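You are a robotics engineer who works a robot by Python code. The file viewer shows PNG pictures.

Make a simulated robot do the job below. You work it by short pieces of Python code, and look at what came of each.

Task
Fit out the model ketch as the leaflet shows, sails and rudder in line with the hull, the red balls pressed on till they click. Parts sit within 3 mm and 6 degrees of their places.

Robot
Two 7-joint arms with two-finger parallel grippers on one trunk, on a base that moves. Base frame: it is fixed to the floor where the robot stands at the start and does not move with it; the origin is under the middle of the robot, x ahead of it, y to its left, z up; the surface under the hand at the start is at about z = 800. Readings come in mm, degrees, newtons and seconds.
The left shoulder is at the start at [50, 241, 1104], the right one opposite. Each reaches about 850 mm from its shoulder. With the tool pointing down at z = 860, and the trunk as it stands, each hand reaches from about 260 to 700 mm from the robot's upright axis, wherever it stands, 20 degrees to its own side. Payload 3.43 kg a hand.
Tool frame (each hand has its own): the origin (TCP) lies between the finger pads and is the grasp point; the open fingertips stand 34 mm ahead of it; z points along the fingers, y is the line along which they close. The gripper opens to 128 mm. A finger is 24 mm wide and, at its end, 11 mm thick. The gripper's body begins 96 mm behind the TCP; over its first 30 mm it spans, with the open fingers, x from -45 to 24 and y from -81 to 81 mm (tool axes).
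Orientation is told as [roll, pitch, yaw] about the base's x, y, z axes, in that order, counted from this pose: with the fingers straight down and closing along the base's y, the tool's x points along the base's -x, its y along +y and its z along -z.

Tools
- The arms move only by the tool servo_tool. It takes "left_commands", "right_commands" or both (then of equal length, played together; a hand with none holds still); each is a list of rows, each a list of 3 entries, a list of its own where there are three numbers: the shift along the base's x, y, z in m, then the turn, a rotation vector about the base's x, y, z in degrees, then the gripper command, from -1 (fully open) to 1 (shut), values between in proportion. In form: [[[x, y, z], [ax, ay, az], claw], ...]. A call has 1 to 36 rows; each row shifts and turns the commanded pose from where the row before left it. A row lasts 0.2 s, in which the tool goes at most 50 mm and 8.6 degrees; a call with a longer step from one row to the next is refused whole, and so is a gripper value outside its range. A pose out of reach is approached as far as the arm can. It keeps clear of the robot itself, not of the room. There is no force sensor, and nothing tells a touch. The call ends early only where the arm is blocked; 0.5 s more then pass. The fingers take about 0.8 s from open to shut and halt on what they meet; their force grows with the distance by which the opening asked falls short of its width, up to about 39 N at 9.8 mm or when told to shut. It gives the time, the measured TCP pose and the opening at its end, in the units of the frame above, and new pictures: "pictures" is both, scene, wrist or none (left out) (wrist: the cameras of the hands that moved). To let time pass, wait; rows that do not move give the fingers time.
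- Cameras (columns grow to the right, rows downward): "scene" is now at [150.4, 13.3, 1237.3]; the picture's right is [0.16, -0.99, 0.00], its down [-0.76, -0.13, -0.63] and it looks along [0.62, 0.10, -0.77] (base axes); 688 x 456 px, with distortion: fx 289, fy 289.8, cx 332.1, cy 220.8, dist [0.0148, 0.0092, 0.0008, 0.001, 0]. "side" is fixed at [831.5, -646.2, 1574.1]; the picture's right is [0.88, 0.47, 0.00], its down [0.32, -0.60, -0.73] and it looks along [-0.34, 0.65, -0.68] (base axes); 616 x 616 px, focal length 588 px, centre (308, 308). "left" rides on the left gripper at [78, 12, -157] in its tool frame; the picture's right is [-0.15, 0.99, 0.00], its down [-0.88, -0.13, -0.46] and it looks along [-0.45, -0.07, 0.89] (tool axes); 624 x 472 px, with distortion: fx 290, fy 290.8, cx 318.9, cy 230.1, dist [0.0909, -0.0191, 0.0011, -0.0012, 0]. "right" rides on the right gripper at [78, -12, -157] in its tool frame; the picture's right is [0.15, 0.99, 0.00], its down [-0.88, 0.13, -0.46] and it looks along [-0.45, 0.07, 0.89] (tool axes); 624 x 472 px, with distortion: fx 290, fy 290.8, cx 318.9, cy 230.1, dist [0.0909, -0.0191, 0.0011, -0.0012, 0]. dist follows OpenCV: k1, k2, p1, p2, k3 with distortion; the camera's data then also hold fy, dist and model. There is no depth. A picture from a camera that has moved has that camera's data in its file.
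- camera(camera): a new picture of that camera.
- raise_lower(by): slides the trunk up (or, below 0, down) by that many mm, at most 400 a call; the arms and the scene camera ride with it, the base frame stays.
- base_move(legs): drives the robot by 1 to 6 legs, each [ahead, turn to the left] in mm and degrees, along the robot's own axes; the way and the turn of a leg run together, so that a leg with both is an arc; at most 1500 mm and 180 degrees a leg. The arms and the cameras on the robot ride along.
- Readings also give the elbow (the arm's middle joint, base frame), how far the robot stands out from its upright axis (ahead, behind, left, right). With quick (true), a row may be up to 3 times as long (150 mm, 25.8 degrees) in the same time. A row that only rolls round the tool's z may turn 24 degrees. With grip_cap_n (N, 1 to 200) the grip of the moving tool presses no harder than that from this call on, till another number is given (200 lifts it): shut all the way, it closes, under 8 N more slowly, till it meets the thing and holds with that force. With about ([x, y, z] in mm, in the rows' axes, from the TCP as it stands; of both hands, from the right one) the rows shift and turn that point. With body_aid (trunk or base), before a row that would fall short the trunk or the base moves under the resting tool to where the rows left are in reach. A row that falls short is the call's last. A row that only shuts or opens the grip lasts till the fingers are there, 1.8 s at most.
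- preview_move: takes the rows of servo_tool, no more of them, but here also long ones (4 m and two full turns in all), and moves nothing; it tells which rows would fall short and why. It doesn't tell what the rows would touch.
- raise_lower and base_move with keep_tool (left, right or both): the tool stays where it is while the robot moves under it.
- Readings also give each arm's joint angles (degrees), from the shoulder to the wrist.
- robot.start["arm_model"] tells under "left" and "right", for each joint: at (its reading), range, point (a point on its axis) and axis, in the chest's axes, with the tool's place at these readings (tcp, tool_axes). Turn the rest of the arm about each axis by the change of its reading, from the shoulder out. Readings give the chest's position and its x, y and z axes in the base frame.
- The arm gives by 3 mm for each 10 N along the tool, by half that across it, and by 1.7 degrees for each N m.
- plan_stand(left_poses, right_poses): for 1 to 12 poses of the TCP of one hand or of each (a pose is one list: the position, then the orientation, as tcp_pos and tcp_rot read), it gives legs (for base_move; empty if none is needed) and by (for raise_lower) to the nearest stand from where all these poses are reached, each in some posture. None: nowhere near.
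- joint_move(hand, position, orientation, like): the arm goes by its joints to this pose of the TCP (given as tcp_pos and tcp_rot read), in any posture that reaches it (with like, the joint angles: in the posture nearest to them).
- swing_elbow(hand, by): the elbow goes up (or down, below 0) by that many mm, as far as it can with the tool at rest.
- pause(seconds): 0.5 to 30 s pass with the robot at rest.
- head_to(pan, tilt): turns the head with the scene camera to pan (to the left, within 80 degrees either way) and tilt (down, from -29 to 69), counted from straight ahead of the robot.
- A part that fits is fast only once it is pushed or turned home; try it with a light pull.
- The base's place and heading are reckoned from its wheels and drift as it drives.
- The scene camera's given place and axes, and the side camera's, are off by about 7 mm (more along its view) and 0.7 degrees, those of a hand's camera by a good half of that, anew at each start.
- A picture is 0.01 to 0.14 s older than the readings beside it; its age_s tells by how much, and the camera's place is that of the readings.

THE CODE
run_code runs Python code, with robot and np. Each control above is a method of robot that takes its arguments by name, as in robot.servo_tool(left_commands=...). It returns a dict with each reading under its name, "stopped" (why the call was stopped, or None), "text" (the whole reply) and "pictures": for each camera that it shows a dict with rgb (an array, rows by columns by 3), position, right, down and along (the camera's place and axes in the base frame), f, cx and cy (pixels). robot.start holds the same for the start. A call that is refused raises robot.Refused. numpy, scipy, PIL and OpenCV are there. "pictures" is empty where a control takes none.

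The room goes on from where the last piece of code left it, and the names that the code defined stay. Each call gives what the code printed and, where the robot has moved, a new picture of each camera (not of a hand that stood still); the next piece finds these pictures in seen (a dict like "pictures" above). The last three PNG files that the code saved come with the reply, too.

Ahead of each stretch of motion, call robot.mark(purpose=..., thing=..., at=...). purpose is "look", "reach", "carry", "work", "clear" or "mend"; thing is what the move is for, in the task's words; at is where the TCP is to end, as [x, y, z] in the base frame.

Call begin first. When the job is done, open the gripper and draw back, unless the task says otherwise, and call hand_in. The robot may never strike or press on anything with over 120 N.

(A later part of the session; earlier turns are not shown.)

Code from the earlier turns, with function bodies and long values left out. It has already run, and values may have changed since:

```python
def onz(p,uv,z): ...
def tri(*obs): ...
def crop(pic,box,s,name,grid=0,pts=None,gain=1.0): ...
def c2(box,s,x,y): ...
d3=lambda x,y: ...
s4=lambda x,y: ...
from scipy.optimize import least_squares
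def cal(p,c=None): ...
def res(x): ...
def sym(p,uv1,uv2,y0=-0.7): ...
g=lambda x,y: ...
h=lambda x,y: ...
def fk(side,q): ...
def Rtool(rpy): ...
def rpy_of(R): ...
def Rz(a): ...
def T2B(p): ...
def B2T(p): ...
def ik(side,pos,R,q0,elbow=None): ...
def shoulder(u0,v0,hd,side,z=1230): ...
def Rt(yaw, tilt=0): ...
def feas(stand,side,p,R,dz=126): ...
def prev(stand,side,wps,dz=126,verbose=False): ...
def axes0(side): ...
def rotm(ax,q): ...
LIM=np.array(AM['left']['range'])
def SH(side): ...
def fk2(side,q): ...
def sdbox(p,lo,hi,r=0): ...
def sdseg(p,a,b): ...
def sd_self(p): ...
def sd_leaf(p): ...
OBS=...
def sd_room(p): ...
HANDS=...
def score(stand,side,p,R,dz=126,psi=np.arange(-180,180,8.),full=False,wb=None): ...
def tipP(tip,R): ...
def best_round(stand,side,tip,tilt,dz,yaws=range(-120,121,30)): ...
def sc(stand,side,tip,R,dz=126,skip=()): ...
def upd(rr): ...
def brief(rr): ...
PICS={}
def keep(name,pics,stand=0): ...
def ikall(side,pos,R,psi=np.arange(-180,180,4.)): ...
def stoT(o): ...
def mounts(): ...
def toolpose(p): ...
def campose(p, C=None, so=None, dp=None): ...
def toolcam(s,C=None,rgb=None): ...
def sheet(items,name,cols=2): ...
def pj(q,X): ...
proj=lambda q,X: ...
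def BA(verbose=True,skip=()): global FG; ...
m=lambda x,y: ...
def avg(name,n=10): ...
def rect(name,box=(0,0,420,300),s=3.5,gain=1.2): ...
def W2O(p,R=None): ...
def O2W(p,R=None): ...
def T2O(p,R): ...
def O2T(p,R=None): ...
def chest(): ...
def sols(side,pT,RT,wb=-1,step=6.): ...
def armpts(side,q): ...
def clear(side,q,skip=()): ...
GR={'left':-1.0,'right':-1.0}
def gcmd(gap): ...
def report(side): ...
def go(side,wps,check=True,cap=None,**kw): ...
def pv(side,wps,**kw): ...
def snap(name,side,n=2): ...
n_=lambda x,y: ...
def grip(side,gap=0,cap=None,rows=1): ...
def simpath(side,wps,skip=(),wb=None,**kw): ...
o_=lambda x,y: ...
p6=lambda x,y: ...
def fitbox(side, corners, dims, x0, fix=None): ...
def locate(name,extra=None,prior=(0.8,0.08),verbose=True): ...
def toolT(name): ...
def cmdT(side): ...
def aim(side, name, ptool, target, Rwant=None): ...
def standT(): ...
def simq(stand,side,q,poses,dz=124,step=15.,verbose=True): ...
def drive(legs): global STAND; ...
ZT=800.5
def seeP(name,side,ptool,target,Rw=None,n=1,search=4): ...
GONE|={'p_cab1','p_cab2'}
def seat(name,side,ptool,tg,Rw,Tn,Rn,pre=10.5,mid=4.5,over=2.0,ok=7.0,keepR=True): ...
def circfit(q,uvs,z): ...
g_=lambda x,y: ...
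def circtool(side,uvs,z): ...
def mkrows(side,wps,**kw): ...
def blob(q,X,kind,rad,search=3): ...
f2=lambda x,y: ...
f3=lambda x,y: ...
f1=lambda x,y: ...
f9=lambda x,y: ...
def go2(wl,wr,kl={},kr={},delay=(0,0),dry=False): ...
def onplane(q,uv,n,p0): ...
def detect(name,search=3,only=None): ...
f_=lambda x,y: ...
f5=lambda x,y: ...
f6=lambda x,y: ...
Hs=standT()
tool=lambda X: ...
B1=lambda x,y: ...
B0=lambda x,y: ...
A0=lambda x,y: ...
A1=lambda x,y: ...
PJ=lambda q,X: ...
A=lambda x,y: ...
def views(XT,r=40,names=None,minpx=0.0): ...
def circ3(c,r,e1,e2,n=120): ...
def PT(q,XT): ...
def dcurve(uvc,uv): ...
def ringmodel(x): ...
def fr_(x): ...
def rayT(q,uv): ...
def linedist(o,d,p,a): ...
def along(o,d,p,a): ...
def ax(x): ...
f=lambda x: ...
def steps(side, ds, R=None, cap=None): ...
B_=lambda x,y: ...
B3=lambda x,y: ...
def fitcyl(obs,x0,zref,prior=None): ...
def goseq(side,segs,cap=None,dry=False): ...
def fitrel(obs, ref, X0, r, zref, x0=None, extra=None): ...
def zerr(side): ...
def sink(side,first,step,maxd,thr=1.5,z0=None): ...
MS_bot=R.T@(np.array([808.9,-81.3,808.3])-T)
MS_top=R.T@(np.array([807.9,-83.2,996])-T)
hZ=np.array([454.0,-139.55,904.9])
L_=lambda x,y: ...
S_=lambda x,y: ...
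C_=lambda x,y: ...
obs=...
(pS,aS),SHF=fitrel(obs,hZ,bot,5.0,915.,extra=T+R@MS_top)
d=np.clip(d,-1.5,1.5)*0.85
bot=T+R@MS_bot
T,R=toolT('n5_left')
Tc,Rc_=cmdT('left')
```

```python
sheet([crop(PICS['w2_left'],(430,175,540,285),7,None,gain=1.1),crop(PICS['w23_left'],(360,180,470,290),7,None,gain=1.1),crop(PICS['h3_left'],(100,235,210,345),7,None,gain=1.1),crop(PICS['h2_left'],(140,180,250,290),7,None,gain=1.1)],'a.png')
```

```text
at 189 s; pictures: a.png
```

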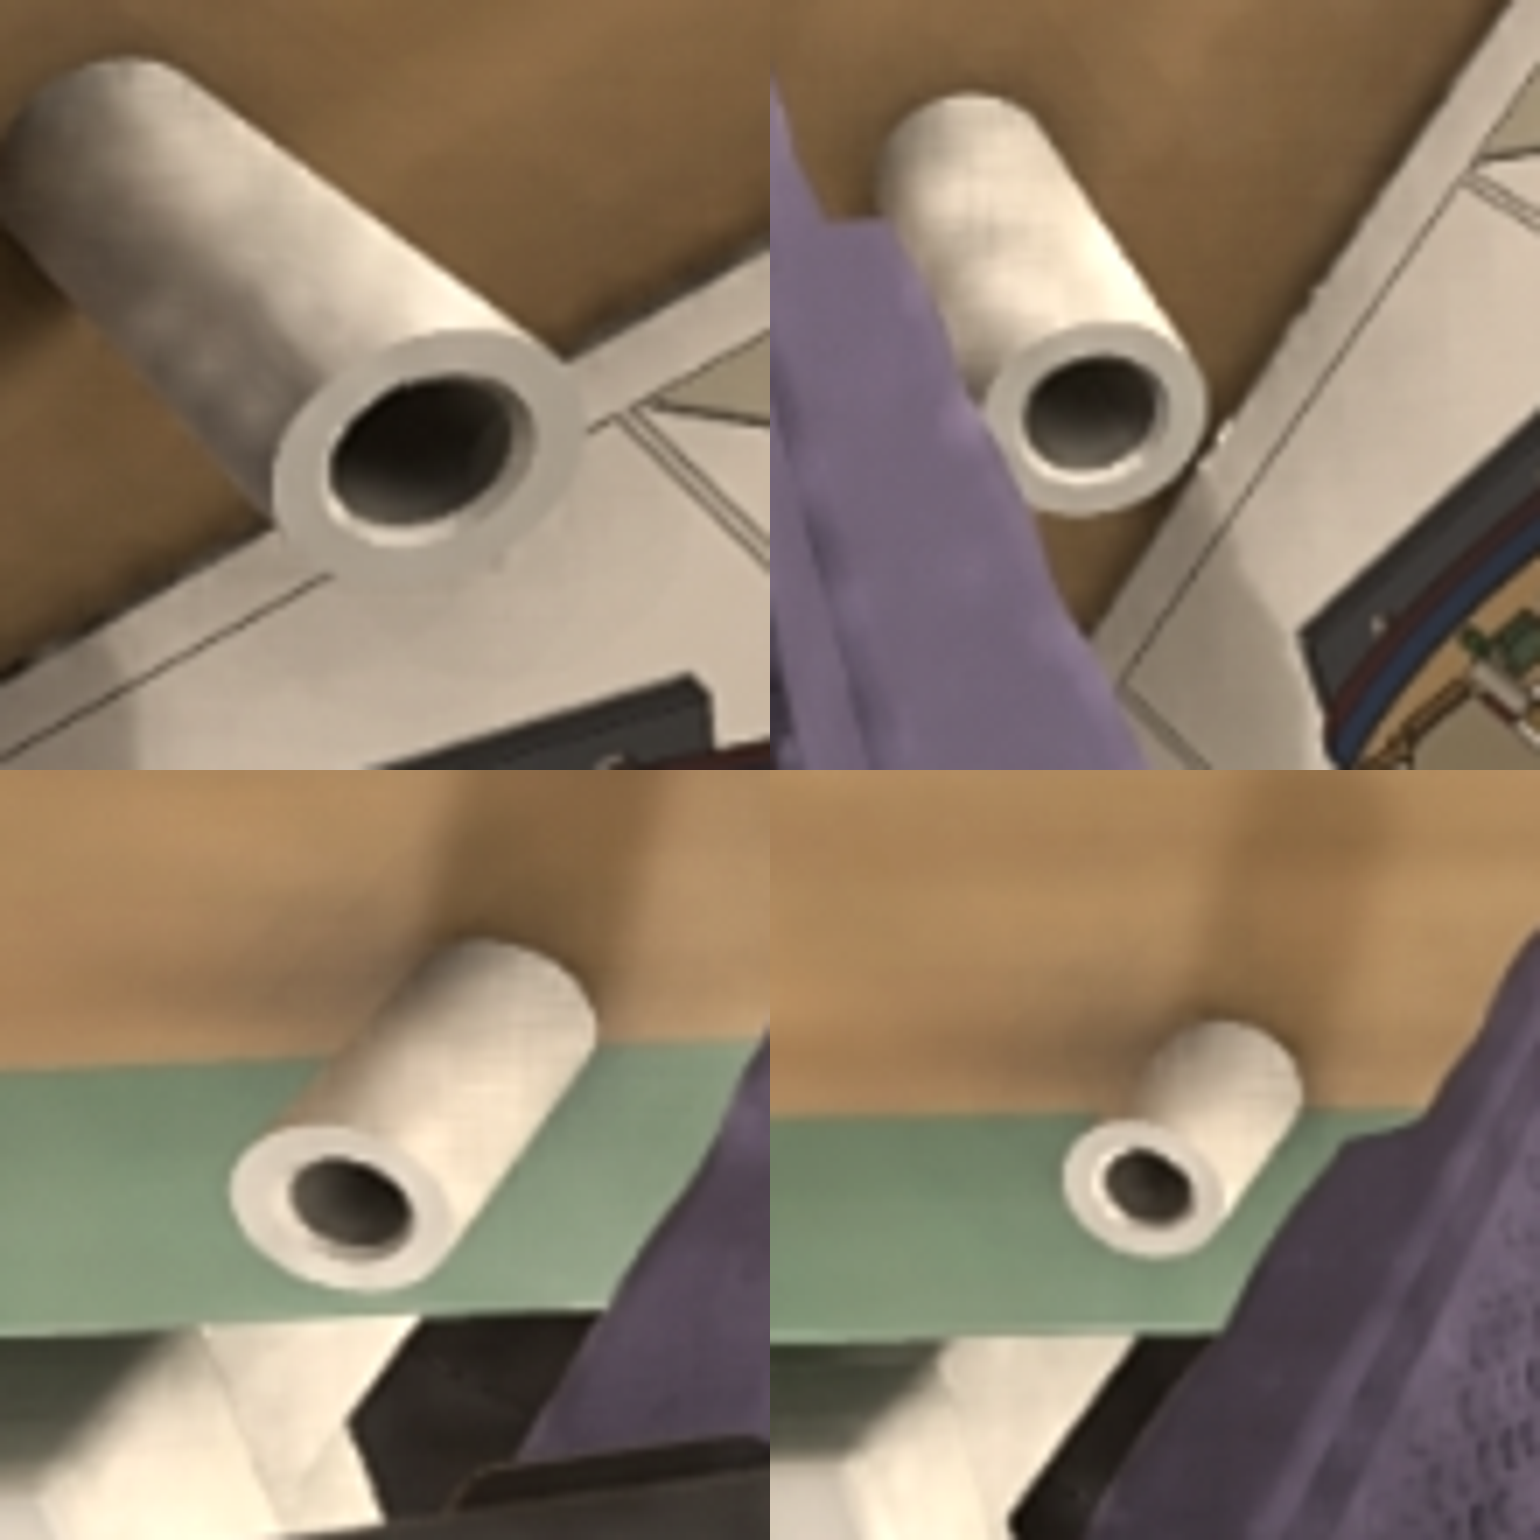

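```python
EX=np.array([1.,0,0]);EY=np.array([0,1.,0])
def fitup(data,x0,z0=ZT):
    QS={n:campose(PICS[n]) for n in data}
    def f(x):
        M={'t':circ3([x[0],x[1],x[2]],x[3],EX,EY),'b':circ3([x[0],x[1],z0],x[3],EX,EY),'i':circ3([x[0],x[1],x[2]],x[4],EX,EY)}; out=[]
        for n,(o,sc_,off,D) in data.items():
            for k,pts in D.items(): out.append(dcurve(PT(QS[n],M[k]),np.array([c2(o,sc_,a-off[0],b-off[1]) for a,b in pts])))
        return np.concatenate(out)
    s=least_squares(f,x0,loss='soft_l1',f_scale=0.4); print(np.round(s.x,2).tolist(),np.round(s.fun.std(),2)); return s.x
SLL=fitup({'w2_left':((430,175),7,(0,0),{'t':[(272,490),(310,400),(400,340),(480,329),(560,360),(586,420),(330,572)],'b':[(20,120),(70,70),(130,55),(180,68)],'i':[(325,480),(360,405),(450,373),(520,390),(537,440),(480,520),(390,547)]}),
 'w23_left':((360,180),7,(770,0),{'t':[(1030,345),(1110,322),(1180,350),(1208,410),(1170,485),(1085,517),(1020,490)],'b':[(880,170),(910,115),(970,93),(1025,110)],'i':[(1020,420),(1050,370),(1110,354),(1165,390),(1155,455),(1085,483)]})},[490.9,224.6,861.5,11,7])
SLS=fitup({'h3_left':((100,235),7,(0,770),{'t':[(230,1195),(255,1145),(320,1125),(400,1150),(452,1220),(435,1270),(370,1291),(280,1260)],'b':[(450,950),(490,940),(555,965),(598,1025)],'i':[(288,1190),(330,1156),(390,1175),(416,1225),(375,1263),(310,1240)]}),
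 'h2_left':((140,180),7,(770,770),{'t':[(1062,1180),(1090,1132),(1135,1119),(1195,1145),(1227,1200),(1205,1248),(1155,1259),(1090,1232)],'b':[(1180,1035),(1225,1020),(1280,1045),(1303,1095)]}),
 'n6_side':((525,228),12,(600,0),{'t':[(775,210),(835,172),(897,212),(840,245)],'b':[(735,350),(790,388),(835,380)]})},[869.5,315.7,835,10,6])
for hd in [-120,-105,-90,-75,-60,-45]:
  for tl in [30,45,60,75]:
    R=Rt(hd,tl); tp=lambda p:tipP(np.array(p,float),R)+R[:,2]*12
    print(hd,tl,[round(score(Hs,'left',tp(p),R,wb=-1)) for p in [(490.9,224.6,845),(490.9,224.6,900),(454.8,-319.5,1215),(454.8,-319.5,1080),(454.8,-319.5,950)]])
```

```text
[490.64, 225.12, 861.91, 11.04, 7.46] 0.4
[869.72, 315.5, 831.61, 10.21, 6.2] 0.44
-120 30 [-99, -99, 72, 56, 24]
-120 45 [-99, -99, 90, 71, 32]
-120 60 [-99, -99, 103, 57, 14]
-120 75 [-99, -99, 98, 24, 5]
-105 30 [-99, -99, 74, 56, 20]
-105 45 [-99, -99, 92, 69, 14]
-105 60 [-99, -99, 78, 38, 1]
-105 75 [-99, -99, 58, 24, -99]
-90 30 [-99, -99, 72, 56, -99]
-90 45 [-99, -99, 86, 55, -99]
-90 60 [-99, -99, 54, 13, -99]
-90 75 [-99, -99, 29, 1, -99]
-75 30 [-99, -99, 67, 56, 19]
-75 45 [-99, -99, 49, 57, 12]
-75 60 [-99, -99, 19, 30, -99]
-75 75 [-99, -99, 13, 22, -99]
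-60 30 [-99, -99, 58, 56, 24]
-60 45 [-99, -99, 20, 37, 32]
-60 60 [-99, -99, -99, 22, 14]
-60 75 [-99, -99, -99, -99, -99]
-45 30 [-99, -99, 41, 46, 24]
-45 45 [-99, -99, 3, 22, 41]
-45 60 [-99, -99, -99, 1, 1]
-45 75 [-99, -99, -99, -99, -99]
at 189 s; pictures: none, as the robot has not moved
```

```python
print(HANDS.round(0).tolist())
def why(side,p,R,wb,stand=None):
    r_=score(Hs if stand is None else stand,side,p,R,wb=wb,full=True)
    if r_[1] is None: return 'noIK'
    return '%d %s q%s'%(r_[0],{k:round(v) for k,v in r_[2].items() if k!='elb'},np.round(r_[1]).astype(int).tolist())
for hd in [-150,-120,-90,-60,-30,30,60,90,120]:
  for tl in [35,45]:
    R=Rt(hd,tl); print(hd,tl,why('left',np.array([490.6,225.1,845])-R[:,2]*20,R,-1))
```

```text
[[0.0, -58.0, -120.0, 27.0], [0.0, -20.0, -120.0, 27.0], [0.0, 20.0, -120.0, 27.0], [0.0, 58.0, -120.0, 27.0], [-25.0, 0.0, -125.0, 22.0], [85.0, 0.0, -170.0, 22.0], [0.0, 0.0, -170.0, 42.0], [0.0, 0.0, -205.0, 42.0], [0.0, 0.0, -236.0, 48.0]]
-150 35 noIK
-150 45 noIK
-120 35 noIK
-120 45 noIK
-90 35 noIK
-90 45 noIK
-60 35 noIK
-60 45 noIK
-30 35 noIK
-30 45 noIK
30 35 noIK
30 45 noIK
60 35 noIK
60 45 7 {'jm': 7, 'cs': 24, 'cr': 66, 'hs': 19} q[72, 51, -135, 142, 47, -111, -162]
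90 35 21 {'jm': 22, 'cs': 113, 'cr': 115, 'hs': 38} q[73, 70, -117, 137, 62, -100, -163]
90 45 30 {'jm': 41, 'cs': 107, 'cr': 93, 'hs': 30} q[83, 54, -132, 130, 72, -99, -155]
120 35 9 {'jm': 14, 'cs': 147, 'cr': 51, 'hs': 10} q[18, 72, -49, 126, 71, -110, -158]
120 45 -6 {'jm': 16, 'cs': 143, 'cr': 23, 'hs': -6} q[50, 68, -86, 118, 80, -110, -154]
at 189 s; pictures: none, as the robot has not moved
```

```python
print(LIM.tolist())
def allik(stand,side,p,R,dz=126):
    u0,v0,hd=stand; C=np.array([u0,v0,1103.5+dz]); Rb=Rz(hd)
    return ikall(side,Rb.T@(np.array(p,float)-C),Rb.T@R,np.arange(-180,180,8.))[0]
for hd in [-120,-90,-60,-30]:
    R=Rt(hd,40); Q=allik(Hs,'left',np.array([490.6,225.1,845])-R[:,2]*20,R); print(hd,len(Q),np.round(Q[::max(1,len(Q)//5)]).astype(int).tolist())
gL=lambda R:np.array([490.6,225.1,845])-R[:,2]*20
gSv=lambda R:np.array([869.7,315.5,822])-R[:,2]*22
for st_ in [Hs,(145,-23,-15),(145,-23,0),(145,-23,15),(100,0,-31),(50,35,-31),(17,54,-31)]:
    print(np.round(st_))
    for nm,g_ in (('L',gL),('S',gSv)):
        print(nm,{hd:round(score(st_,'left',g_(Rt(hd,40)),Rt(hd,40),wb=-1)) for hd in range(-150,151,30)})
```

```text
[[-66.0, 170.0], [-23.0, 147.0], [-147.0, 147.0], [2.0, 144.0], [-164.0, 164.0], [-115.0, 115.0], [-172.0, 172.0]]
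-120 34 [[137, 145, -133, 110, 90, -105, -104], [93, 118, -129, 110, 119, -67, -114], [-50, 128, -45, 110, -145, -49, 170], [118, 132, -135, 110, -77, 85, 73], [49, 109, -103, 110, -40, 51, 51], [-42, 123, -47, 110, 25, 46, -2]]
-90 28 [[105, 144, -130, 118, 106, -65, -92], [66, 123, -123, 118, 143, -36, -118], [-55, 127, -54, 118, -112, -57, 157], [84, 131, -129, 118, -56, 46, 77], [26, 115, -101, 118, 6, 30, 26], [-46, 123, -58, 118, 61, 51, -19]]
-60 23 [[80, 142, -136, 129, 120, -22, -86], [37, 119, -120, 129, -119, -23, 166], [-29, 114, -75, 129, -95, -51, 151], [73, 137, -135, 129, -44, 17, 80], [37, 119, -120, 129, 61, 23, -14], [-29, 114, -75, 129, 85, 51, -29]]
-30 14 [[59, 123, -145, 141, -64, -32, 120], [37, 112, -132, 141, -67, -46, 131], [-6, 105, -97, 141, -67, -60, 138], [-56, 109, -55, 141, -65, -74, 145], [50, 117, -140, 141, 114, 39, -54], [19, 108, -118, 141, 113, 53, -45], [-33, 106, -73, 141, 114, 67, -38]]
[145. -23. -31.]
L {-150: -99, -120: -99, -90: -99, -60: -99, -30: -99, 0: -99, 30: -99, 60: -99, 90: 31, 120: 2, 150: -99}
S {-150: -99, -120: -99, -90: -99, -60: -23, -30: -99, 0: -99, 30: -35, 60: -3, 90: 13, 120: -99, 150: -99}
[145 -23 -15]
L {-150: -99, -120: -99, -90: -99, -60: -99, -30: -99, 0: -99, 30: -99, 60: 7, 90: 24, 120: 2, 150: -99}
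S {-150: -99, -120: -99, -90: -99, -60: -99, -30: -37, 0: -99, 30: -33, 60: -18, 90: -99, 120: -99, 150: -99}
[145 -23   0]
L {-150: -99, -120: 0, -90: 34, -60: -99, -30: -99, 0: 2, 30: 15, 60: 18, 90: -99, 120: 2, 150: -99}
S {-150: -99, -120: -99, -90: -99, -60: -99, -30: -38, 0: -99, 30: -37, 60: -99, 90: -99, 120: -99, 150: -99}
[145 -23  15]
L {-150: -99, -120: 0, -90: 34, -60: 80, -30: 46, 0: 27, 30: 39, 60: 44, 90: 12, 120: -99, 150: -99}
S {-150: -99, -120: -99, -90: -99, -60: -99, -30: -99, 0: -99, 30: -99, 60: -99, 90: -99, 120: -99, 150: -99}
[100   0 -31]
L {-150: -99, -120: -99, -90: -99, -60: -99, -30: -99, 0: -99, 30: -99, 60: 4, 90: 23, 120: 2, 150: -99}
S {-150: -99, -120: -99, -90: -99, -60: -99, -30: -42, 0: -99, 30: -34, 60: -17, 90: -99, 120: -99, 150: -99}
[ 50  35 -31]
L {-150: -99, -120: -99, -90: -99, -60: -99, -30: -99, 0: -99, 30: 9, 60: 8, 90: 6, 120: 2, 150: -99}
S {-150: -99, -120: -99, -90: -99, -60: -99, -30: -40, 0: -99, 30: -36, 60: -37, 90: -99, 120: -99, 150: -99}
[ 17  54 -31]
L {-150: -99, -120: -99, -90: -99, -60: -99, -30: -99, 0: 6, 30: 24, 60: 19, 90: -99, 120: 2, 150: -99}
S {-150: -99, -120: -99, -90: -99, -60: -99, -30: -40, 0: -99, 30: -38, 60: -99, 90: -99, 120: -99, 150: -99}
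at 189 s; pictures: none, as the robot has not moved
```

```python
def Rs(hd,tl): # fingers lean toward heading hd; tl<0: camera on the upper side
    return Rt(hd,tl) if tl>0 else Rt(hd+180,tl)
def scq(stand,side,p,R,wb,skip=()):
    sv={k:OBS.pop(k) for k in skip if k in OBS}
    r_=score(stand,side,p,R,wb=wb,full=True); OBS.update(sv)
    return ('  . ' if r_[1] is None or r_[0]<0 else '%3d(%4d)'%(r_[0],r_[1][6])).ljust(9)
hds=list(range(-180,180,30))
print('      ',*[str(h).center(9) for h in hds])
for tl in (-25,-32,30,35):
    print('tilt',tl)
    for nm,p,sk in [('pickS',(869.7,315.5,822),()),('topZ ',(454,-139.6,1100),('mastZ',)),('botZ ',(454,-139.6,926),('mastZ',))]:
        print(nm,' ',*[scq(Hs,'left',np.array(p)-Rs(h,tl)[:,2]*22,Rs(h,tl),-1,sk) for h in hds])
for tl in (-40,-50,35,45):
    print('tilt',tl)
    for nm,p,sk in [('pickL',(490.6,225.1,845),()),('topM ',(454.8,-319.5,1205),('mastM',)),('botM ',(454.8,-319.5,950),('mastM',))]:
        print(nm,' ',*[scq(Hs,'left',np.array(p)-Rs(h,tl)[:,2]*20,Rs(h,tl),-1,sk) for h in hds])
```

```text
-180      -150      -120      -90       -60       -30        0         30        60        90       120       150   
tilt -25
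pickS     .         .         .         .        10(  92)   0( 143)   .         3(-100)  22( -76)  34( -65)   .         .      
topZ     87(  99)  81( 137)  46( 149)  18(-142)   7(-102)   .         .        33( -17)  47(  -1)  50(  18)  59(  38)  70(  70)
botZ    100(  99)  75( 132)  34( 158)  11(-163)   2(-133)  15( -65)  31( -29)  48(  -6)  48(  11)  17(  31)  47(  51)  69(  75)
tilt -32
pickS     .         .         .         .         .         .         .         .         9( -66)  26( -61)   .         .      
topZ     80(  98)  84( 134)  39( 155)   3(-145)   .         .         .        20( -14)  36(   0)  37(  13)  46(  36)  58(  66)
botZ     99(  88)  83( 121)  38( 152)   2( 161)   .         .         7( -24)  35(  -4)  34(  11)   .        37(  47)  65(  68)
tilt 30
pickS     .         .         .         .         .         .         .         .        13( 110)  29( 117)   .         .      
topZ     80( -79)  83( -43)  41(  -2)   7(  35)   .         .         .        24( 161)  25( 161)  28(-162)  52(-142)  62(-112)
botZ    100( -85)  81( -55)  38( -25)   4( -10)   .         .         5( 150)   0( 169)  10(-168)   .        39(-131)  66(-109)
tilt 35
pickS     .         .         .         .         .         .         .         .         3( 119)  21( 120)   .         .      
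topZ     80( -83)  85( -47)  36(  -5)   .         .         .         .        17( 164)  19( 163)  25(-162)  38(-144)  53(-114)
botZ     99( -94)  87( -62)  38( -33)   .         .         .         .         .         9(-168)   .        35(-133)  64(-113)
tilt -40
pickL     .         .         .         .         .         .         .         .         .        30(  20)   1(  23)   .      
topM     23(  84)  66( 122)  53( 149)  81(-144)  35(-110)  22( -79)   4( -62)   .         .         .         .         .      
botM     38(  79)  66( 116)  41( 154)  12(-150)  41( -83)  29( -67)   1( -49)   .         .         .         .         .      
tilt -50
pickL     .         .         .         .         .         .         2( -42)   .         7(  28)  25(  26)   .         .      
topM      8(  71)  73( 123)  60( 146)  75(-145)   8(-110)   .         .         .         .         .         .         .      
botM     28(  70)  67( 102)  26( 139)   .        26(-136)  21( -64)   .         .         .         .         .         .      
tilt 35
pickL     .         .         .         .         .         .         .         .         .        21(-163)   9(-158)   .      
topM     26( -94)  62( -54)  78( -17)  77(  29)  50(  69)  36(  97)   8( 113)   .         .         .         .         .      
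botM     40( -96)  66( -58)  49( -12)   .        50(  86)  31( 109)   6( 129)   .         .         .         .         .      
tilt 45
pickL     .         .         .         .         .         .         .         .         7(-161)  30(-154)   .         .      
topM     14( -95)  70( -56)  89( -17)  86(  38)  21(  68)   7( 103)   0( 120)   .         .         .         .         .      
botM     34(-104)  66( -71)  33( -34)   .        33( 101)  26( 114)   .         .         .         .         .         .
at 189 s; pictures: none, as the robot has not moved
```

```python
Tc,Rc_=cmdT('left'); RL1=Rs(90,-40); gl_=np.array([490.6,225.1,847.]); PGL=np.array([0,0,20.])
TgL=gl_-RL1@PGL; off=np.array([-0.3,2.0,2.5])
wl=[(Tc+[0,42,12],Rc_),(np.array([545,30,1010.]),Rt(-90,-10)),(np.array([520,140,935.]),Rt(-90,-34)),(TgL-off-RL1[:,2]*48,RL1),(TgL-off-RL1[:,2]*34,RL1)]
simpath('left',wl,blend=15,skip=('mastZ',)); pv('left',wl+[(TgL-off,RL1)],blend=15)
```

```text
[ 455.4 -121.3 1039.4] [ 86.8  41.  -78.5 137.1  86.1 -85.5  37. ] leaf 122
[ 486.1  -54.3 1033.6] [ 86.3  51.2 -77.4 138.2  92.7 -92.1  27.9] leaf 127
[ 530.2    8.8 1015.9] [ 88.   57.6 -83.6 133.4  94.2 -99.7  17. ] leaf 118
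[535.3  72.6 980.9] [  85.    60.1  -91.   133.6   89.5 -106.5   15.3] leaf 77
[520.2 136.4 937.1] [  77.6   60.6  -99.4  134.2   81.2 -111.9   17.9] leaf 52
[492.9 178.8 896.7] [  71.1   60.8 -107.6  135.    72.8 -111.    22. ] leaf 50
[490.9 188.4 885.9] [  70.2   61.9 -109.7  134.8   70.1 -109.3   21.4] leaf 47
[490.9 188.4 885.9] [  70.2   61.9 -109.7  134.8   70.1 -109.3   21.4] leaf 47
14 every row is in reach
at 189 s; pictures: scene, side
```

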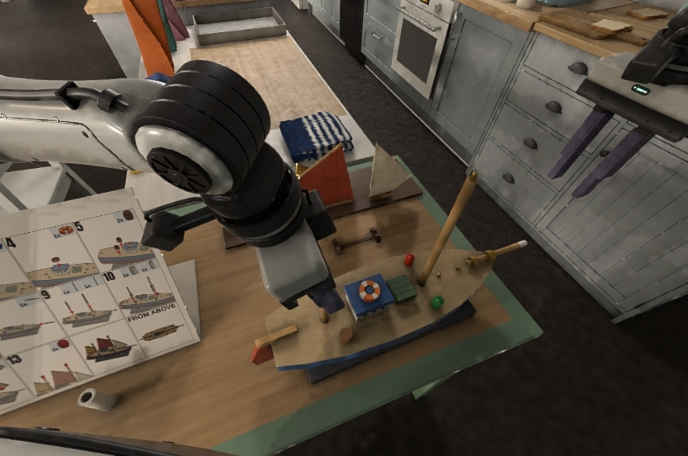

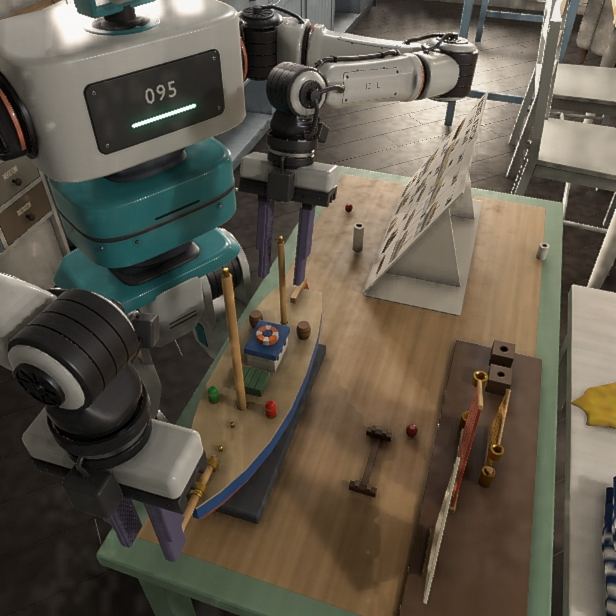

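```python
robot.mark(purpose='reach',thing='long sleeve',at=W2O(T2B(TgL)).tolist())
go('left',wl,blend=15,v=36)
snap('l1','left',4); T,R=toolT('l1_left'); print(T-cmdT('left')[0])
q=campose(PICS['l1_left']); crop(PICS['l1_left'],(240,120,400,310),5,'a.png',gain=1.2,pts=PT(q,circ3([490.6,225.1,861.9],11,EX,EY,8)))
```

```text
left t 191.7 T [490.2 190.5 888.2] err [-0.7  2.1  2.3] [-0.6, 0.39, 0.12] gap 43.7 q [80.3, 60.8, -120.0, 135.8, 73.0, -104.4, 22.7] elb [ 588.8  298.8 1194.5] chest z 1230.7
[-0.8  1.7  2.2]
at 192 s; pictures: scene, left, side, a.png
```

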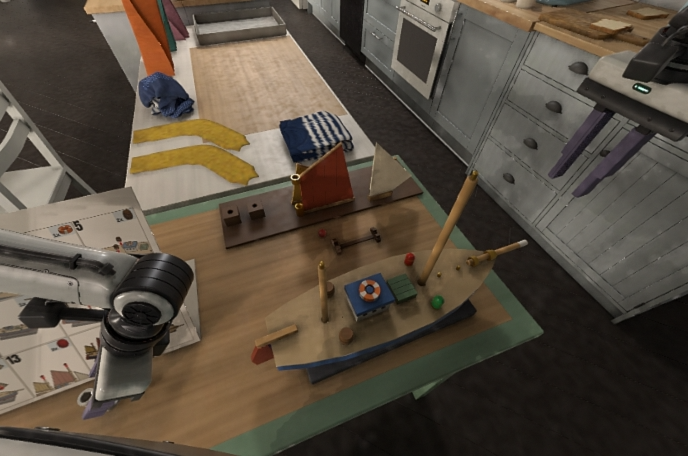

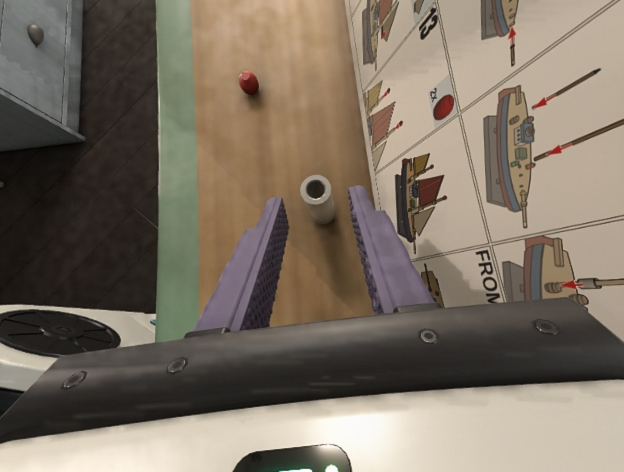

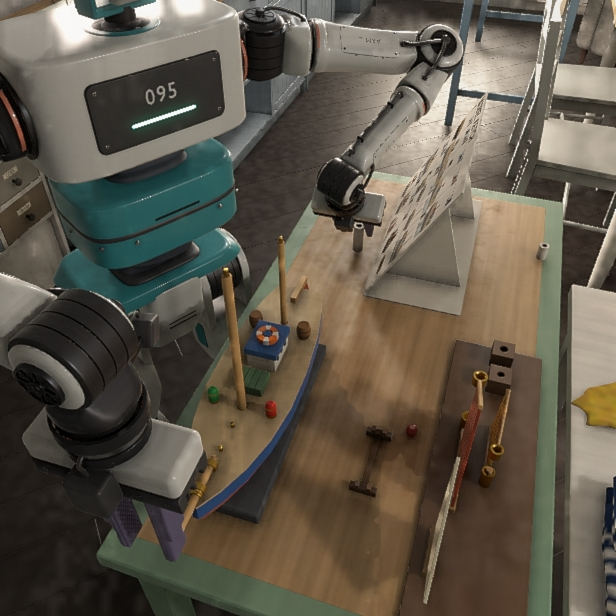

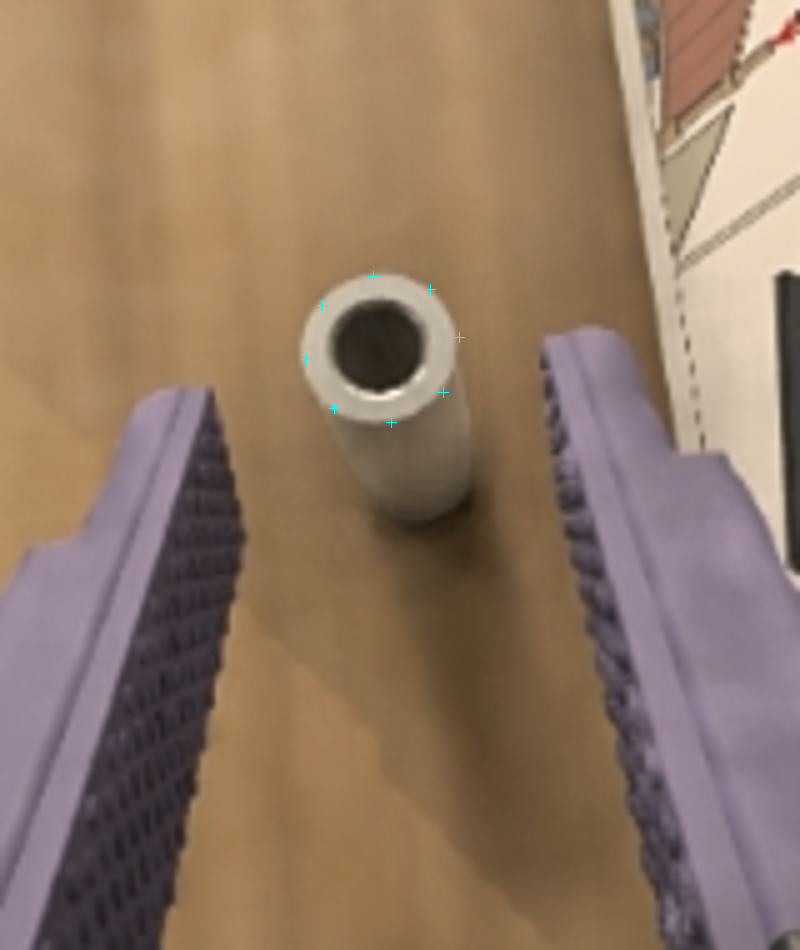

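```python
Tc,Rc_=cmdT('left')
X=B2T(onz(q,c2((240,120),5,379,348),861.9)); print(X)
go('left',[(Tc+(np.array([X[0],X[1],847.])-(T+R@PGL)),Rc_)],v=12,blend=0)
grip('left',0,cap=20)
snap('l2','left',4); T,R=toolT('l2_left'); print(T+R@PGL)
crop(PICS['l2_left'],(240,120,400,310),5,'a.png',gain=1.2)
rect('l1_left',box=(160,100,420,300),s=5).save('b.png')
```

```text
[490.1 225.3 861.9]
left t 192.6 T [491.1 214.  862.6] err [0.  3.1 2.3] [-0.6, 0.47, 0.09] gap 43.7 q [77.3, 64.0, -123.2, 134.2, 66.2, -101.1, 20.0] elb [ 577.2  315.7 1186.6] chest z 1230.7
left t 194.5 T [491.4 213.8 862.8] err [0.4 2.9 2.5] [-0.6, 0.39, 0.12] gap 19.6 q [77.3, 64.0, -123.1, 134.2, 66.2, -101.1, 19.9] elb [ 577.2  315.7 1186.6] chest z 1230.7
[492.3 226.1 847.8]
at 194 s; pictures: scene, left, side, a.png, b.png
```

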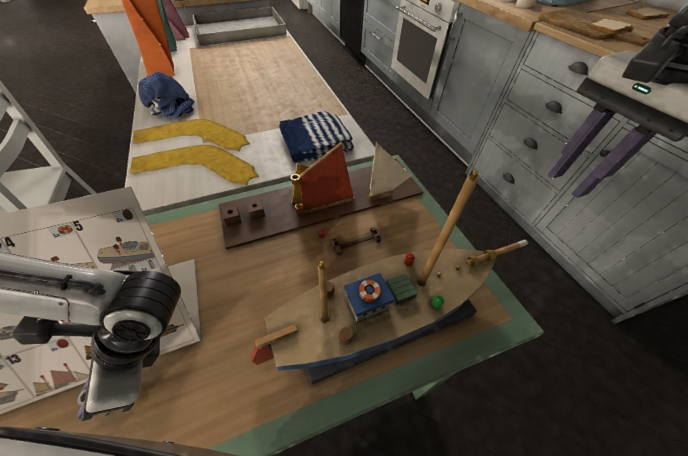

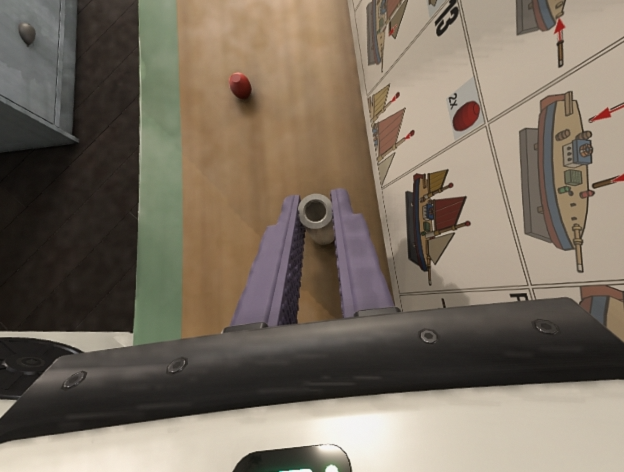

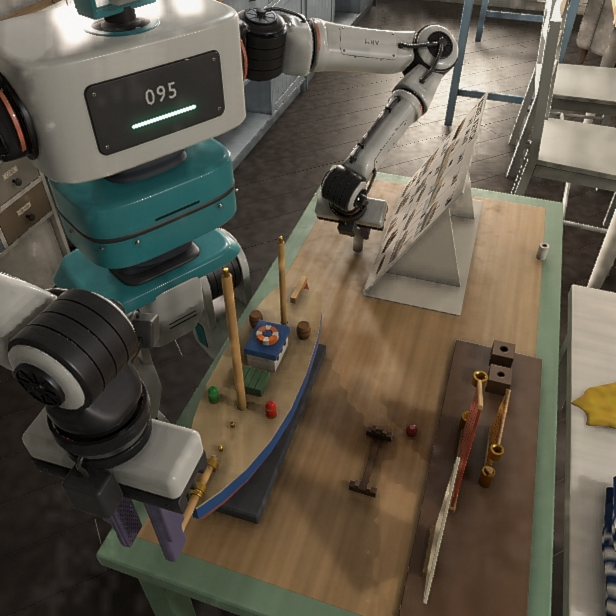

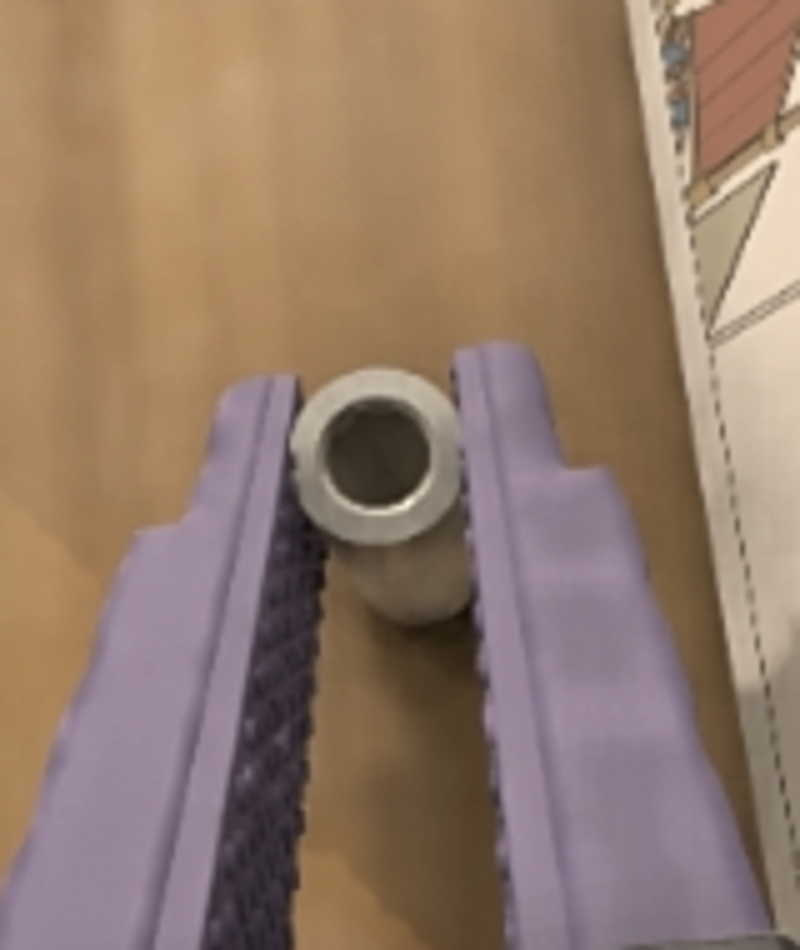

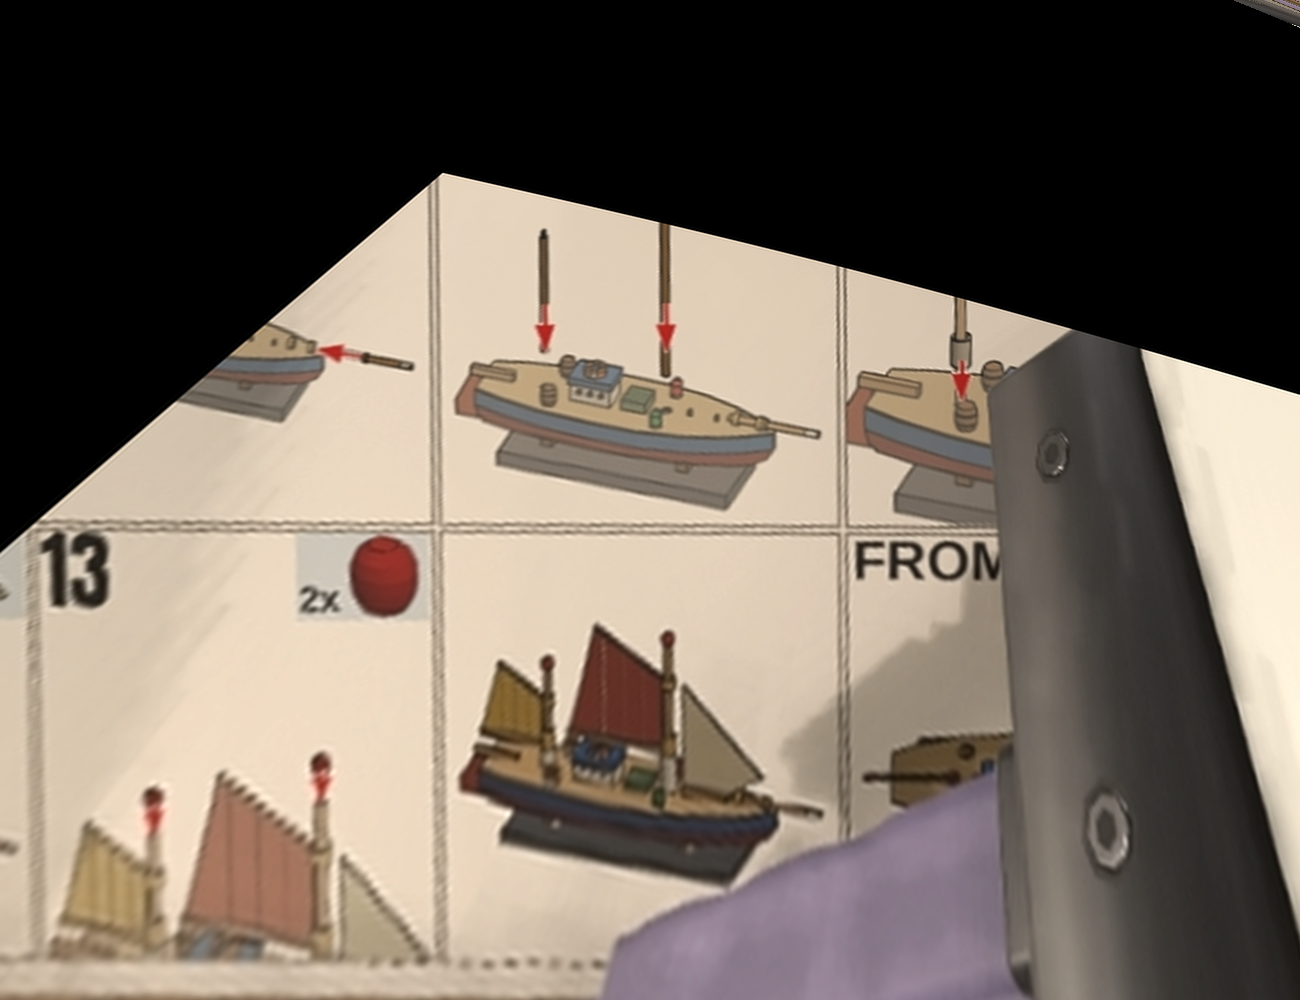

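```python
q=campose(PICS['l2_left']); L_=lambda x,y:c2((240,120),5,x,y)
tp_=B2T(onz(q,L_(378,457),861.9)); print(tp_)
cf=circfit(q,[L_(*p) for p in [(360,590),(385,615),(420,624),(455,616),(470,600)]],ZT); print(cf)
SL_top=R.T@(tp_-T); SL_bot=R.T@(tp_-[0,0,61.4]-T); print(SL_top,SL_bot)
snap('l2','side',8); snap('l2','scene',8)
sheet([crop(PICS['l2_side'],(210,258,250,298),14,None,gain=1.2),crop(PICS['l2_scene'],(450,160,490,200),14,None,gain=1.2),crop(PICS['l2_side'],(222,385,262,425),14,None,gain=1.2),crop(PICS['l2_scene'],(405,258,445,298),14,None,gain=1.2)],'a.png')
sheet([crop(PICS['l2_side'],(262,225,302,265),14,None,gain=1.2),crop(PICS['l2_scene'],(302,250,342,290),14,None,gain=1.2),crop(PICS['l2_side'],(264,298,304,338),14,None,gain=1.2),crop(PICS['l2_scene'],(304,295,344,335),14,None,gain=1.2)],'b.png')
```

```text
[492.6 225.5 861.9]
(array([492.4, 225.5,  11. ]), np.float64(0.2599088628464177))
[8.5 0.1 8.7] [-30.4   0.5  56.2]
at 194 s; pictures: a.png, b.png
```

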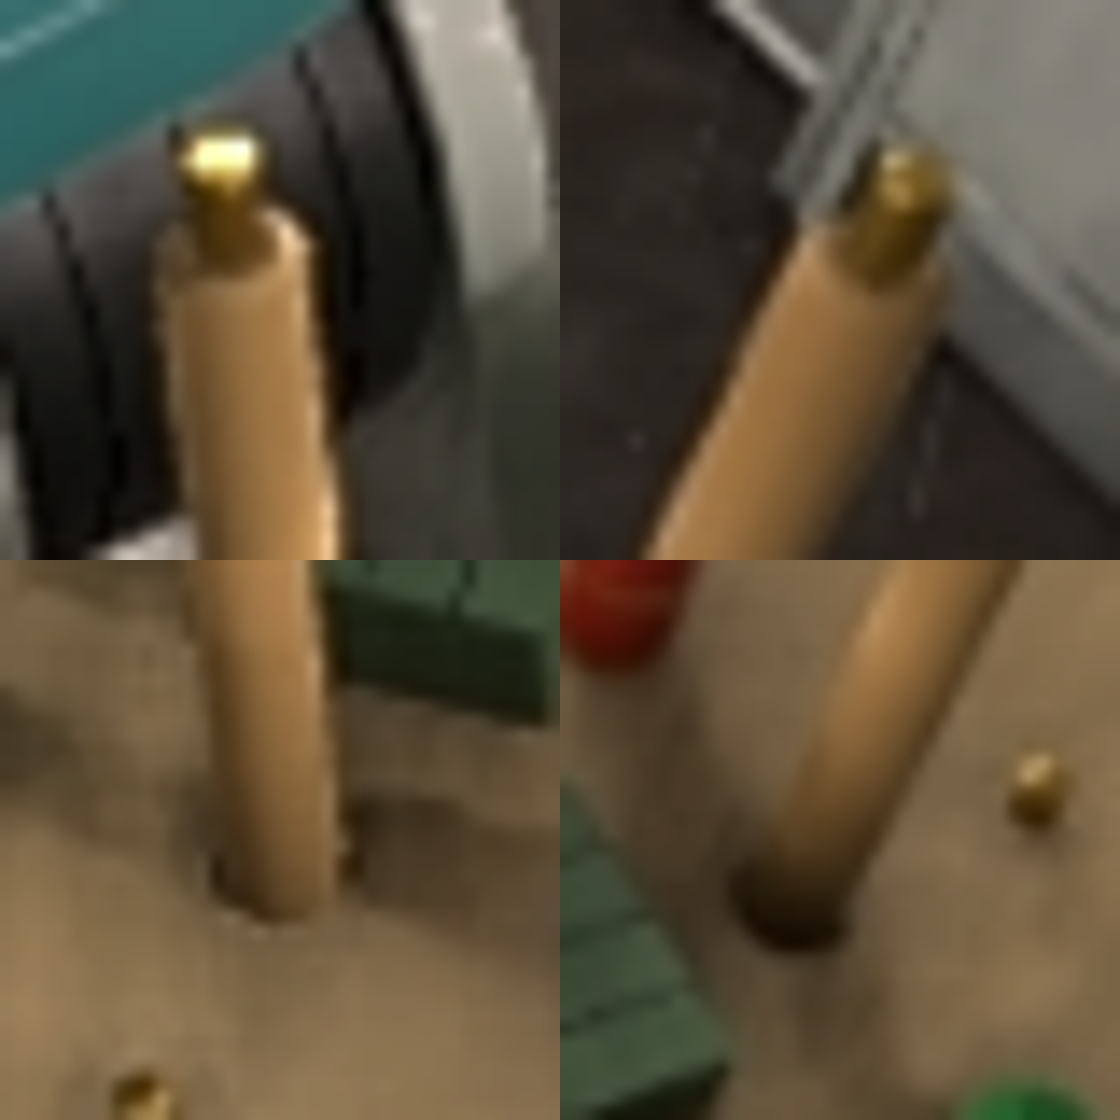

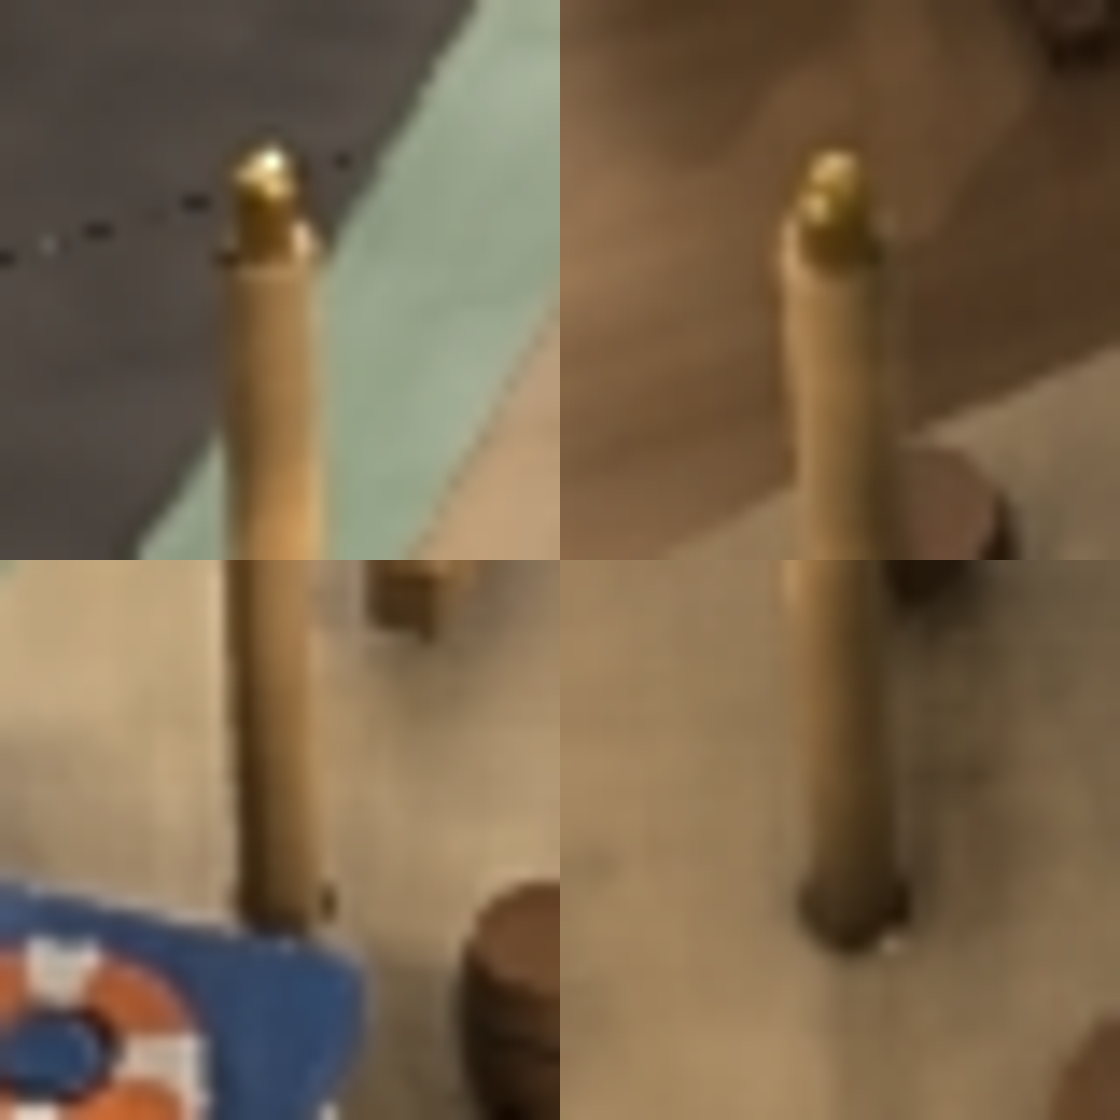

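```python
cp=lambda n:campose(PICS[n])
for nm,o in [('M pin',[('l2_side',c2((210,258),14,221,157)),('l2_scene',c2((450,160),14,352,182)),('m7_left',c2((280,60),4,156,897))]),('M wood',[('l2_side',c2((210,258),14,234,250)),('l2_scene',c2((450,160),14,317,255)),('m7_left',c2((280,60),4,150,845))]),
 ('Z pin',[('l2_side',c2((262,225),14,266,172)),('l2_scene',c2((302,250),14,273,183)),('n6_left',c2((280,90),4,150,773))]),('Z wood',[('l2_side',c2((262,225),14,271,243)),('l2_scene',c2((302,250),14,275,240)),('n6_left',c2((280,90),4,144,722))])]:
    X,e=tri(*[(cp(n),uv) for n,uv in o]); print(nm,B2T(X),e); globals()[nm.replace(' ','')]=B2T(X)
Tc,Rc_=cmdT('left'); dR=R@Rc_.T
RM2=Rz(120)@Rc_; RMa=Rz(120)@R
Tm=Mpin+[0,0,9]-RMa@SL_bot-np.array([-0.3,2,2.8]); print(Tm)
wl=[(Tc+[0,0,45],Rc_),(np.array([540,110,1020.]),Rz(15)@Rc_),(np.array([570,-80,1190.]),Rz(60)@Rc_),(Tm+[25,25,32],Rz(112)@Rc_),(Tm+[0,0,14],RM2),(Tm,RM2)]
simpath('left',wl,blend=15); pv('left',wl+[(Tm+[0,0,-262],RM2)],blend=15)
```

```text
M pin [ 454.9 -318.9 1155.1] [0.1 0.3 0.2]
M wood [ 455.1 -319.7 1146.5] [0.5 0.5 0.7]
Z pin [ 454.3 -139.9 1075.4] [0.1 0.6 0.7]
Z wood [ 454.1 -139.9 1066.8] [0.5 0.5 0.9]
[ 465.8 -315.  1224. ]
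[491.1 210.9 880.7] [  79.8   64.1 -122.7  136.3   68.8 -103.5   21. ] leaf 44
[508.4 175.1 946. ] [  89.3   62.2 -114.3  135.4   86.6 -110.2   22.8] leaf 56
[ 533.3  123.8 1004.3] [  96.6   55.4 -107.1  125.4  102.9 -114.9   25.9] leaf 57
[ 547.    65.9 1059.4] [ 107.2   46.3 -109.4  111.6  118.6 -114.4   31.5] leaf 89
[ 556.5    5.6 1113.4] [ 114.    37.6 -111.4   96.   131.9 -114.9   38.2] mastZ 144
[ 566.   -54.8 1167.4] [ 121.4   27.5 -118.4   79.3  145.5 -114.9   42.8] mastZ 200
[ 556.4 -115.9 1201.3] [ 124.8   19.4 -123.5   68.2  158.4 -112.2   52.5] mastM 207
[ 533.2 -177.6 1220.7] [ 123.5   16.4 -118.1   64.3  163.3 -105.7   70.3] mastM 198
[ 509.9 -239.4 1240.1] [ 122.3   13.7 -111.1   62.5  163.3  -96.7   88.6] mastM 197
[ 482.1 -298.6 1249.8] [ 124.    10.6 -109.5   64.8  163.8  -83.4  104.5] mastM 186
[ 466.  -314.8 1227.1] [ 124.1   11.  -110.4   71.4  162.7  -73.9  109.8] mastM 156
[ 465.8 -315.  1224. ] [ 123.8   11.1 -110.5   71.8  162.6  -73.5  109.7] mastM 154
28 every row is in reach
at 194 s; pictures: scene, side
```

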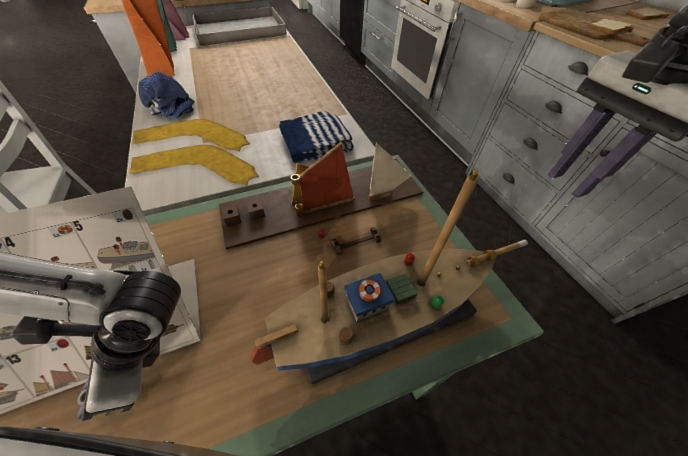

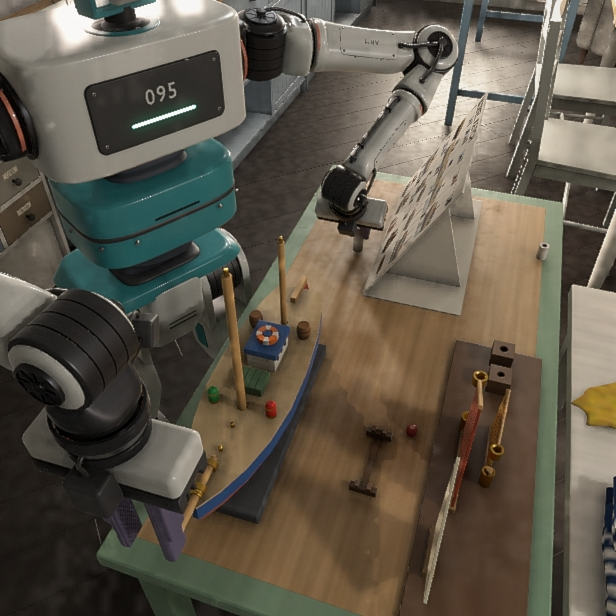

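```python
wl=[(Tc+[0,0,45],Rc_),(np.array([530,110,1020.]),Rs(100,-28)),(np.array([545,-90,1180.]),Rs(150,-18)),(Tm+[25,25,32],Rs(202,-35)),(Tm+[0,0,14],RM2),(Tm,RM2)]
simpath('left',wl,blend=15); pv('left',wl+[(Tm+[0,0,-262],RM2)],blend=15)
```

```text
[491.1 210.9 880.5] [  79.8   64.1 -122.7  136.3   68.7 -103.5   21. ] leaf 44
[504.9 175.  946. ] [  88.8   65.8 -112.4  139.2   83.7 -108.9   21. ] leaf 64
[ 524.8  123.3 1004.8] [  97.8   62.5 -103.4  134.3   99.  -110.4   22.6] leaf 76
[ 533.3   65.9 1055.3] [ 104.8   54.9  -99.3  124.7  111.8 -110.    33.2] leaf 107
[ 537.8    6.4 1102.9] [ 109.    47.   -95.6  113.6  120.7 -109.5   46.5] mastZ 136
[ 542.2  -53.1 1150.5] [ 112.4   39.2  -92.7  101.8  126.1 -108.9   59.3] mastZ 173
[ 539.3 -111.1 1188. ] [ 115.2   31.3  -92.2   90.   131.  -107.1   71.4] mastM 194
[ 524.2 -166.7 1209.2] [ 115.6   24.1  -92.6   79.7  136.9 -103.8   83.5] mastM 186
[ 509.1 -222.2 1230.3] [ 115.2   17.7  -91.5   70.7  140.8 -100.    96.4] mastM 190
[ 494.1 -277.8 1251.4] [116.   11.7 -91.7  63.  144.4 -94.3 108.9] mastM 198
[ 467.9 -312.8 1236.6] [113.7  13.  -91.7  70.2 145.1 -80.5 120.2] mastM 166
[ 465.8 -315.  1224. ] [112.6  13.3 -92.1  71.8 144.3 -78.7 120.3] mastM 154
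[ 465.8 -315.  1224. ] [112.6  13.3 -92.1  71.8 144.3 -78.7 120.3] mastM 154
29 every row is in reach
at 194 s; pictures: scene, side
```

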